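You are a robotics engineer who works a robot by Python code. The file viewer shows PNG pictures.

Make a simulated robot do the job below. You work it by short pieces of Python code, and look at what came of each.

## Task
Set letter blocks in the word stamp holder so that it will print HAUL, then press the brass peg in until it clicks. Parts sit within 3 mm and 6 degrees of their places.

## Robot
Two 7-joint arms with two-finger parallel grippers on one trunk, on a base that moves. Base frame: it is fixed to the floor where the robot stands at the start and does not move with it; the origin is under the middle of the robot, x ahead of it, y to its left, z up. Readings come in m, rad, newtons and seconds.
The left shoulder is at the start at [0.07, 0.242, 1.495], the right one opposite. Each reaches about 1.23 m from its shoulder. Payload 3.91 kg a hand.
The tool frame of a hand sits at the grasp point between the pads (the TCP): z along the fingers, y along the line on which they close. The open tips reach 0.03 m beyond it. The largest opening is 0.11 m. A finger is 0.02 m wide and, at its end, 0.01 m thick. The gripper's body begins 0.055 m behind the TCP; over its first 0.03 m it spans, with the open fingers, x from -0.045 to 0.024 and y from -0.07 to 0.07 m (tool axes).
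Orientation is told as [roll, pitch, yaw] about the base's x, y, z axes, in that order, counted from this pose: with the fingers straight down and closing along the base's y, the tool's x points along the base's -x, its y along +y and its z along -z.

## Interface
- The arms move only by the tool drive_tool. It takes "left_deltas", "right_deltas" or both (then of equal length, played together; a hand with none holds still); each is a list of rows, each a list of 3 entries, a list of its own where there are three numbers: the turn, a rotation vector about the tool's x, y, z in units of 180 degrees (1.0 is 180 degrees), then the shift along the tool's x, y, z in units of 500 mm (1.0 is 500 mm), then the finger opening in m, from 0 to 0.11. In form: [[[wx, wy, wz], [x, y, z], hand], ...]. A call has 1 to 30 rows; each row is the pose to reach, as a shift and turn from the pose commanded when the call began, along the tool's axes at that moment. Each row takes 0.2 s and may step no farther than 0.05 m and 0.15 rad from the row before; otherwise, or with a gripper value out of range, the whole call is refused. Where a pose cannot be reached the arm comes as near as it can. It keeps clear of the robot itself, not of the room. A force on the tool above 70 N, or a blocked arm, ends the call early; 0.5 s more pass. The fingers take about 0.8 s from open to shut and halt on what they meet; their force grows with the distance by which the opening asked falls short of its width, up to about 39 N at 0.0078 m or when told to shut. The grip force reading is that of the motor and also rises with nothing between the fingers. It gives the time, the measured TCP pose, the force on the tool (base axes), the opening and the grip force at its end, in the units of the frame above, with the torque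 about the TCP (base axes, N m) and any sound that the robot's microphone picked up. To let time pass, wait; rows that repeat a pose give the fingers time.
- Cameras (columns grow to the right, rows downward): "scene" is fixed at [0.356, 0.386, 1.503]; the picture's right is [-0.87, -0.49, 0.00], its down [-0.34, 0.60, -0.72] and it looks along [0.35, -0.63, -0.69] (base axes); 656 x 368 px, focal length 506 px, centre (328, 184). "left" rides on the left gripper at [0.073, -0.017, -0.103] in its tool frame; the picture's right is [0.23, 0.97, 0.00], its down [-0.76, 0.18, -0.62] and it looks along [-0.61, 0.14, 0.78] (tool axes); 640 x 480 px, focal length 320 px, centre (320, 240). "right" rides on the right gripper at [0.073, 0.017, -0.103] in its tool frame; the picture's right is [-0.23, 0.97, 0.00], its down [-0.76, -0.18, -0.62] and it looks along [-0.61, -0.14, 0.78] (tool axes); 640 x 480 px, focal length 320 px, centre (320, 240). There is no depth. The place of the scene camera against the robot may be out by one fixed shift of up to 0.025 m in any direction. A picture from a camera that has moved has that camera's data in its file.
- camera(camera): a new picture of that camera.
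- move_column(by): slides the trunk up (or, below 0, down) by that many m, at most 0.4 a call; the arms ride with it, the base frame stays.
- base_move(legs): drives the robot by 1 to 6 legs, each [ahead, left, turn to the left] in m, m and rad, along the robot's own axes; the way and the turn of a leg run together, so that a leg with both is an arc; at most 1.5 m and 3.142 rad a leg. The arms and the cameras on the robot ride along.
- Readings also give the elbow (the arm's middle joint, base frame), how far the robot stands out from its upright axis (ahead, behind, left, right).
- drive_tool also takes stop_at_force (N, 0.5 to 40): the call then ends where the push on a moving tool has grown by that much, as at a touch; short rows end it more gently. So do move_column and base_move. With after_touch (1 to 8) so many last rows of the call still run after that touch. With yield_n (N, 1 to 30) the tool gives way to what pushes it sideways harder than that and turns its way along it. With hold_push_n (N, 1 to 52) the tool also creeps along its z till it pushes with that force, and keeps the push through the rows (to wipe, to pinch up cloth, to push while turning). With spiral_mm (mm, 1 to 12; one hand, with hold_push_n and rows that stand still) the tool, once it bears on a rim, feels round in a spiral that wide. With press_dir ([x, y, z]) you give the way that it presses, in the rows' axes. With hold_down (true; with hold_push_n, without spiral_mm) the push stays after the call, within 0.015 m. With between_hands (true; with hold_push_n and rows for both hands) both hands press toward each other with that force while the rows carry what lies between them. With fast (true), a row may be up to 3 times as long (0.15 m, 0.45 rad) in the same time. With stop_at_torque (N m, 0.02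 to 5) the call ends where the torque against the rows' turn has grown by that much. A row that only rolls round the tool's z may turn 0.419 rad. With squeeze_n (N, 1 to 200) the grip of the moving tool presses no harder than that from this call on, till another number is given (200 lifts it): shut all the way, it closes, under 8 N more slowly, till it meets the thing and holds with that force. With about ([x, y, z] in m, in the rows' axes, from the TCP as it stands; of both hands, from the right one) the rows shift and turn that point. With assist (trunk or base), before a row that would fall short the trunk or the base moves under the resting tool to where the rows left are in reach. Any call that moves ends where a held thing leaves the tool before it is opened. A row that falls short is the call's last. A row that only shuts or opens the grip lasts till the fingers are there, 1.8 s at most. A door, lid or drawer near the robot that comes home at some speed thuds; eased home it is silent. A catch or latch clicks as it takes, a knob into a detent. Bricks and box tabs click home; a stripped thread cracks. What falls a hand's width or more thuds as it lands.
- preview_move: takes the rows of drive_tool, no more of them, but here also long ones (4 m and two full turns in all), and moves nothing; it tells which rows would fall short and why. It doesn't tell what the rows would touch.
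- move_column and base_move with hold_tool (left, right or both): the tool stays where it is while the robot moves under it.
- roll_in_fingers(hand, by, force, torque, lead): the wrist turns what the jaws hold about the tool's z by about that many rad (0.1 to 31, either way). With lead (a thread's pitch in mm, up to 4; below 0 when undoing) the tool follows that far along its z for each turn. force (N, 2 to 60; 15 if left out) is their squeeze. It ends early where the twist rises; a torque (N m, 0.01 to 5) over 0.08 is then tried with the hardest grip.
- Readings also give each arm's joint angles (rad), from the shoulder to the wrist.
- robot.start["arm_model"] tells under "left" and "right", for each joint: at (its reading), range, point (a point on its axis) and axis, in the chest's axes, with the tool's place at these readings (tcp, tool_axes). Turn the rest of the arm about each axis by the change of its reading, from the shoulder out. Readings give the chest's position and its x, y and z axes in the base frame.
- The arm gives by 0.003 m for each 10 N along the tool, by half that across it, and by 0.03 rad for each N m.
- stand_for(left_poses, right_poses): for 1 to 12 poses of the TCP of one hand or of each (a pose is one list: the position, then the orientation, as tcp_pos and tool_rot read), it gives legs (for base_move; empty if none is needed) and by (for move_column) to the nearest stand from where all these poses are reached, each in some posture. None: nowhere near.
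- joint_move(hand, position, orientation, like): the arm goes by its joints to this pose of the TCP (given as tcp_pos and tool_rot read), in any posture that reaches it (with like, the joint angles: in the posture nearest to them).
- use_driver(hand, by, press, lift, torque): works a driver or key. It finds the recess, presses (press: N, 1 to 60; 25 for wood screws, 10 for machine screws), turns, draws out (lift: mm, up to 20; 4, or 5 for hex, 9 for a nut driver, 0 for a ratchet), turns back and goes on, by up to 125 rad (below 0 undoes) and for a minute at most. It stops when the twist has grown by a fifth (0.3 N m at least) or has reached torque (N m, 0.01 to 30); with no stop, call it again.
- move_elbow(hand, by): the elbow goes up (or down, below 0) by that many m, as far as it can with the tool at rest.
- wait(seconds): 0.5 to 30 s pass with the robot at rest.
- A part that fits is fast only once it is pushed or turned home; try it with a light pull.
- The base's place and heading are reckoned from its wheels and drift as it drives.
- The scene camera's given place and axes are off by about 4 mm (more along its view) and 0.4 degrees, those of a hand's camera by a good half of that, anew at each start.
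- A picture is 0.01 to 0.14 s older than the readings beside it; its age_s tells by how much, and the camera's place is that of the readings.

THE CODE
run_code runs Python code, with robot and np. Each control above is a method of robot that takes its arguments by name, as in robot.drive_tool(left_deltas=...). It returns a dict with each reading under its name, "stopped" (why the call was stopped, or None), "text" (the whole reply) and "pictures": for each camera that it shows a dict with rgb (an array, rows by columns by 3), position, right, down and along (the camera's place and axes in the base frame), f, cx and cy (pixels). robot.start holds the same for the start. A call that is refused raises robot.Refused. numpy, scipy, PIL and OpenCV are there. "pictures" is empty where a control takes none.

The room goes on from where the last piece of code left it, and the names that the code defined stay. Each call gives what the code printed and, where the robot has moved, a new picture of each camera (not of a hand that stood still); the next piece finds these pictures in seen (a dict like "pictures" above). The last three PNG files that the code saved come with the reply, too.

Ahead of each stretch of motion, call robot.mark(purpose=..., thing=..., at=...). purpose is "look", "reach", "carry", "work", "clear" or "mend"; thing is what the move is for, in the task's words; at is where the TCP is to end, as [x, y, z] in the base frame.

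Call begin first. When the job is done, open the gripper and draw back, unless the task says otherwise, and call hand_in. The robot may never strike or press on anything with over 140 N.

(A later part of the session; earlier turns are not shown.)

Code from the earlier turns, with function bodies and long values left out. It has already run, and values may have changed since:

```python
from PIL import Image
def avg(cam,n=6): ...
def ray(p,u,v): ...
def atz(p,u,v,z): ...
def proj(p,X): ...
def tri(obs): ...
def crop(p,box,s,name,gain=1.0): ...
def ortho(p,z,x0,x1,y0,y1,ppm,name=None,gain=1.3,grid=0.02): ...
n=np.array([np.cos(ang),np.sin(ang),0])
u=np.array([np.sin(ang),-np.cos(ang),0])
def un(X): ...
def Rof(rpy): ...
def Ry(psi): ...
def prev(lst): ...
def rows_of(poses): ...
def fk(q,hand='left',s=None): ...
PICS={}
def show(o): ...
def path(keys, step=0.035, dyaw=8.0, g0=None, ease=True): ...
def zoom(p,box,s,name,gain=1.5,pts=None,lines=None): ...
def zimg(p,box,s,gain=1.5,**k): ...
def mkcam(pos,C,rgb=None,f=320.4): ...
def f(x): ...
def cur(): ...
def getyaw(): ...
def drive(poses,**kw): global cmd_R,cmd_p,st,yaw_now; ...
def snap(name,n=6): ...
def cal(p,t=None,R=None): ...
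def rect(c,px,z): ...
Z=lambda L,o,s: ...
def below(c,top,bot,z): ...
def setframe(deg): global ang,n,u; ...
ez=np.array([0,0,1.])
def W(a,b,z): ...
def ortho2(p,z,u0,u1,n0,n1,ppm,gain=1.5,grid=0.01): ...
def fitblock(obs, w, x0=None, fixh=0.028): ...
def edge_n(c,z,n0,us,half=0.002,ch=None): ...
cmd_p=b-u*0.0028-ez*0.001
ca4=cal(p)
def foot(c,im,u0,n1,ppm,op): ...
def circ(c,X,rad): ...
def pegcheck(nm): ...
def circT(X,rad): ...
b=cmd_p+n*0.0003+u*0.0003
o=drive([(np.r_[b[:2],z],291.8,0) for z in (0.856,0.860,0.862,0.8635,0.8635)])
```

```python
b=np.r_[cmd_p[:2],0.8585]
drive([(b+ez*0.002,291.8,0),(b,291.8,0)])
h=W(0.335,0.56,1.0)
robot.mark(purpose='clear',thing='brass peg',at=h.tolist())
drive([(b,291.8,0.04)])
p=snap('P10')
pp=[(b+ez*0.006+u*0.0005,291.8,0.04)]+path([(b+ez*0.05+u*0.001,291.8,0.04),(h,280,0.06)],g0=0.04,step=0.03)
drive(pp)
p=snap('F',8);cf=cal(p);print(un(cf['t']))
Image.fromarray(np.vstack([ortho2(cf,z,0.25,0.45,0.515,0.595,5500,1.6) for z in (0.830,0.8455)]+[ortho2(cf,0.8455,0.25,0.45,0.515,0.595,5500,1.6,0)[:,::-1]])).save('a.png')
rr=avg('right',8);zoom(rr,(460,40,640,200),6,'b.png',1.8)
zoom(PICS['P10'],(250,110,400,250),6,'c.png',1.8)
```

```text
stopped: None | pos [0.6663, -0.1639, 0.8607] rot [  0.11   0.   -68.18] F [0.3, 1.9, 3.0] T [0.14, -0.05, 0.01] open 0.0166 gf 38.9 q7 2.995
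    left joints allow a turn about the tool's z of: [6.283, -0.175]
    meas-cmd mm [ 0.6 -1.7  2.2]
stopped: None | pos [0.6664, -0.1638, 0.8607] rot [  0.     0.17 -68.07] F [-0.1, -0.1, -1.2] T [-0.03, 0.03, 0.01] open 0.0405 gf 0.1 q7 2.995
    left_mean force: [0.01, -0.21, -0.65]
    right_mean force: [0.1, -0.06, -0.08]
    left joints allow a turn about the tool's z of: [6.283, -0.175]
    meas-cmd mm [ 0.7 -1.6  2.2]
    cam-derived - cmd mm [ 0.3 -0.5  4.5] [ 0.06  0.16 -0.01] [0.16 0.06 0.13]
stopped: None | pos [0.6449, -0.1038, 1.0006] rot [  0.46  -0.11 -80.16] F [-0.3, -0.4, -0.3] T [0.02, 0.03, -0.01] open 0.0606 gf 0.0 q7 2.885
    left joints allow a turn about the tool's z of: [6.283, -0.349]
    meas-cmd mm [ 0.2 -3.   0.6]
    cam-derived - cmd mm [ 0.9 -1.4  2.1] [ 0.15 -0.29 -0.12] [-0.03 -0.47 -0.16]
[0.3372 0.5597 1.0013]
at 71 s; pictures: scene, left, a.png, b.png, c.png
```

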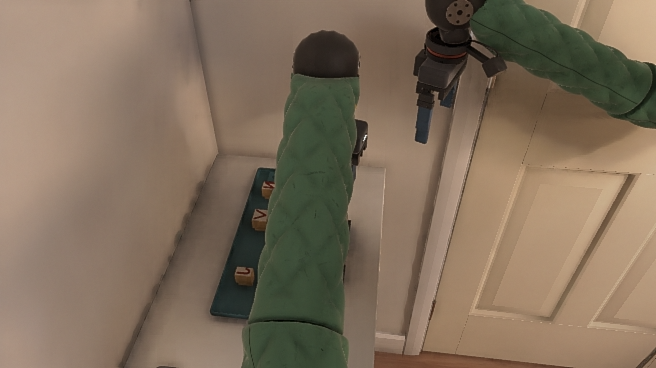

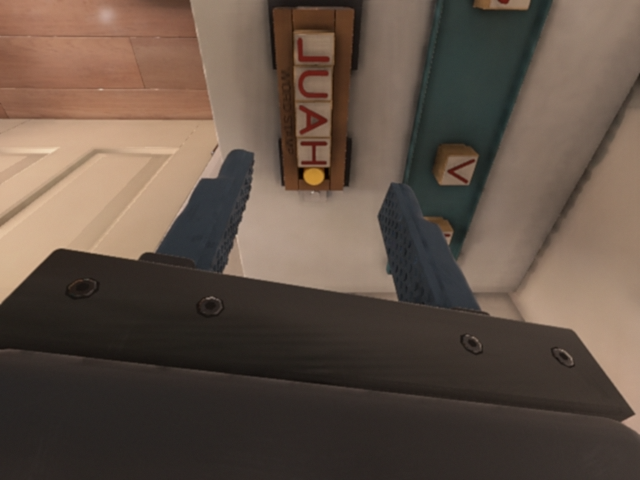

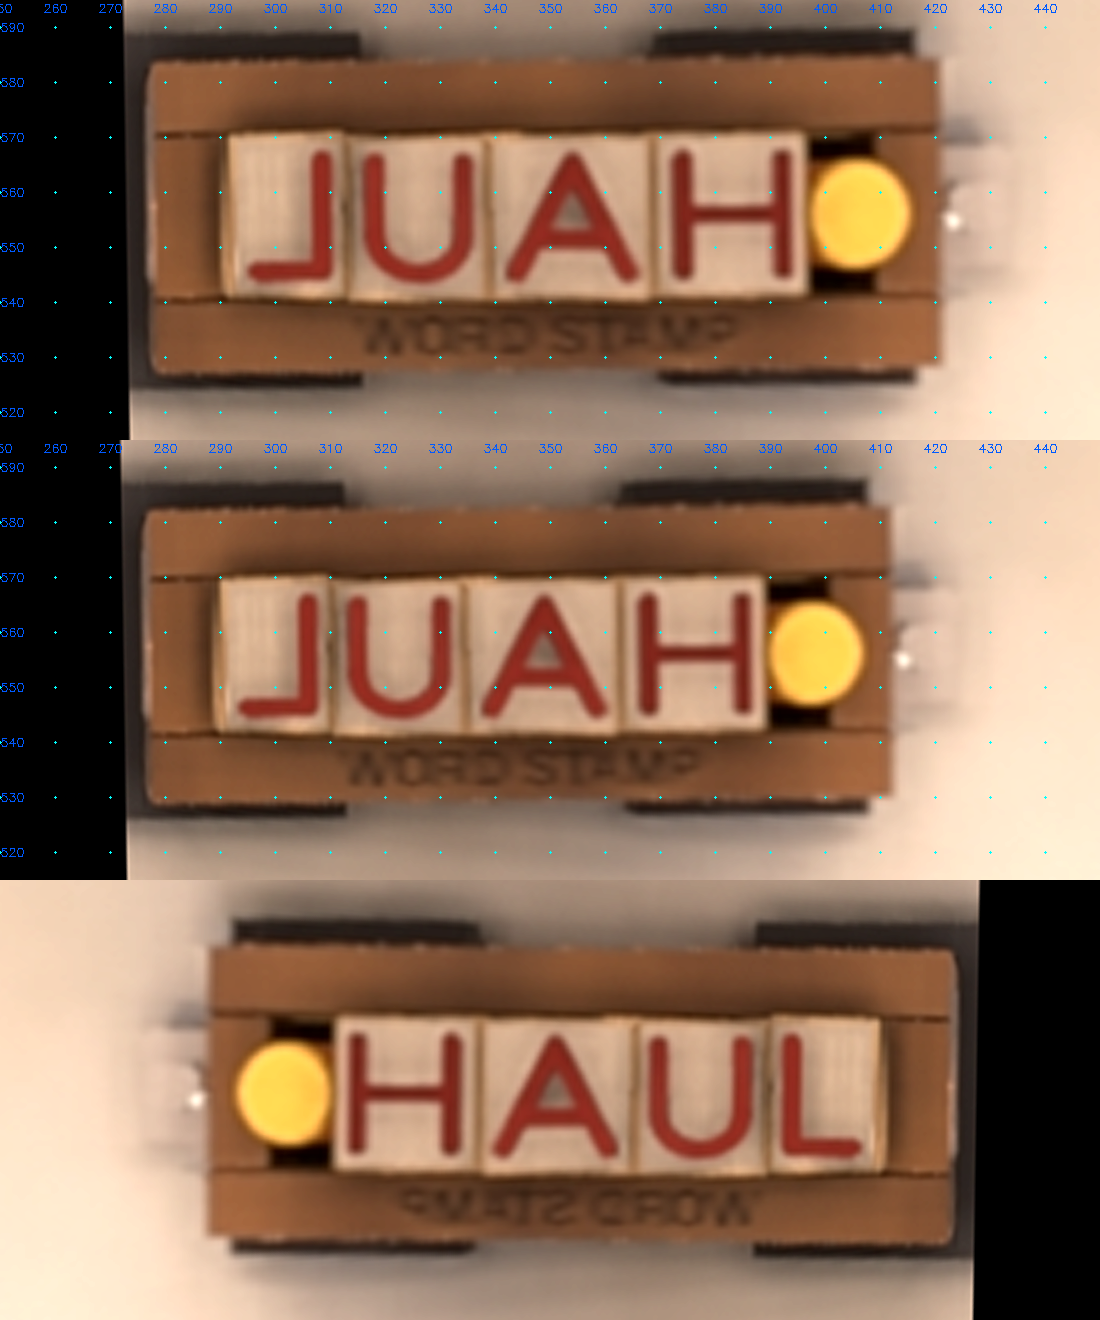

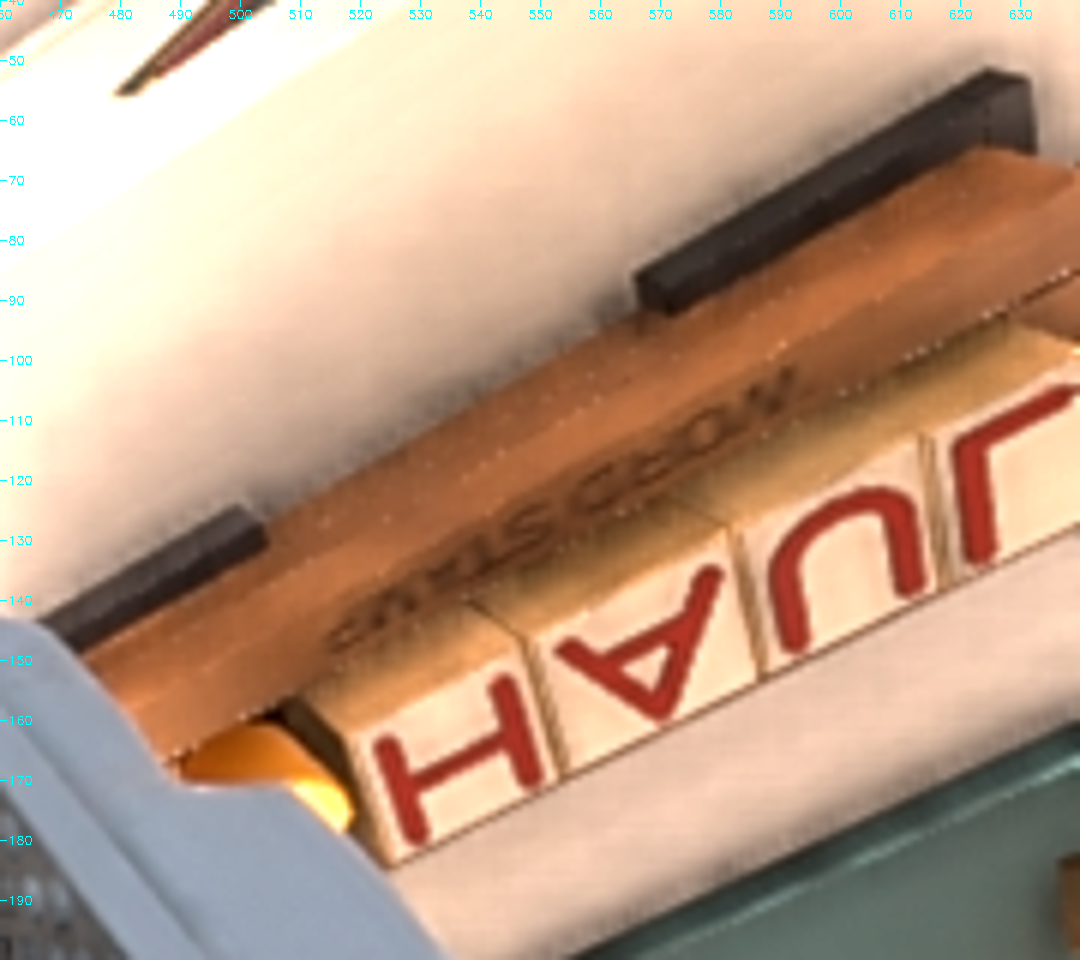

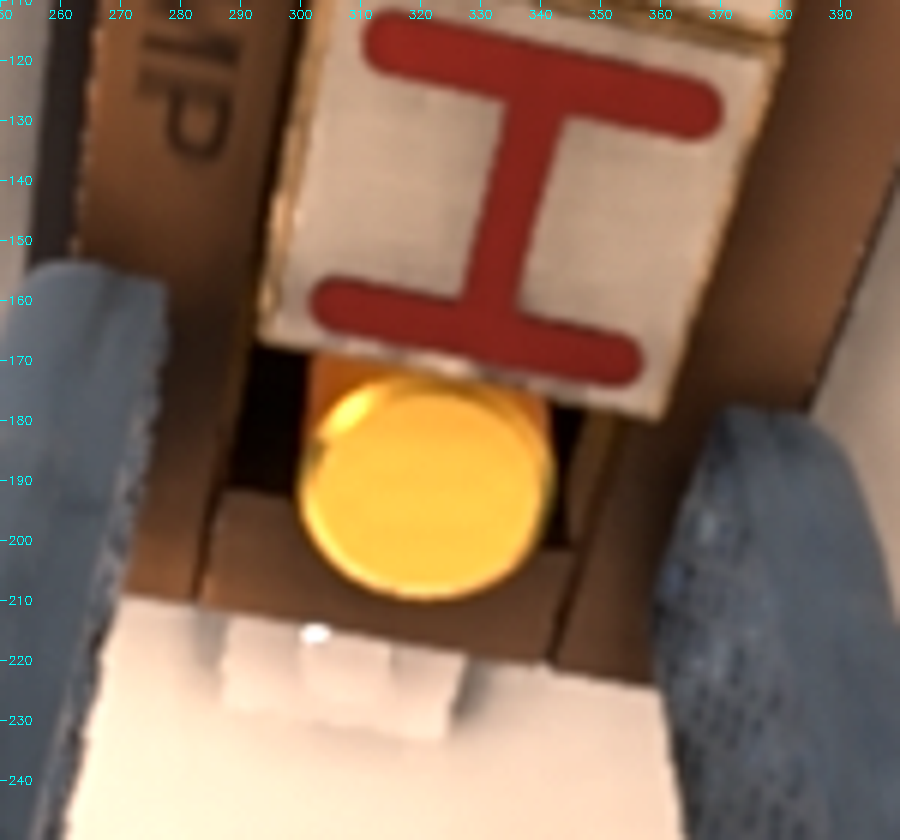

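Request:
hand_in()

```text
Handed in.
```

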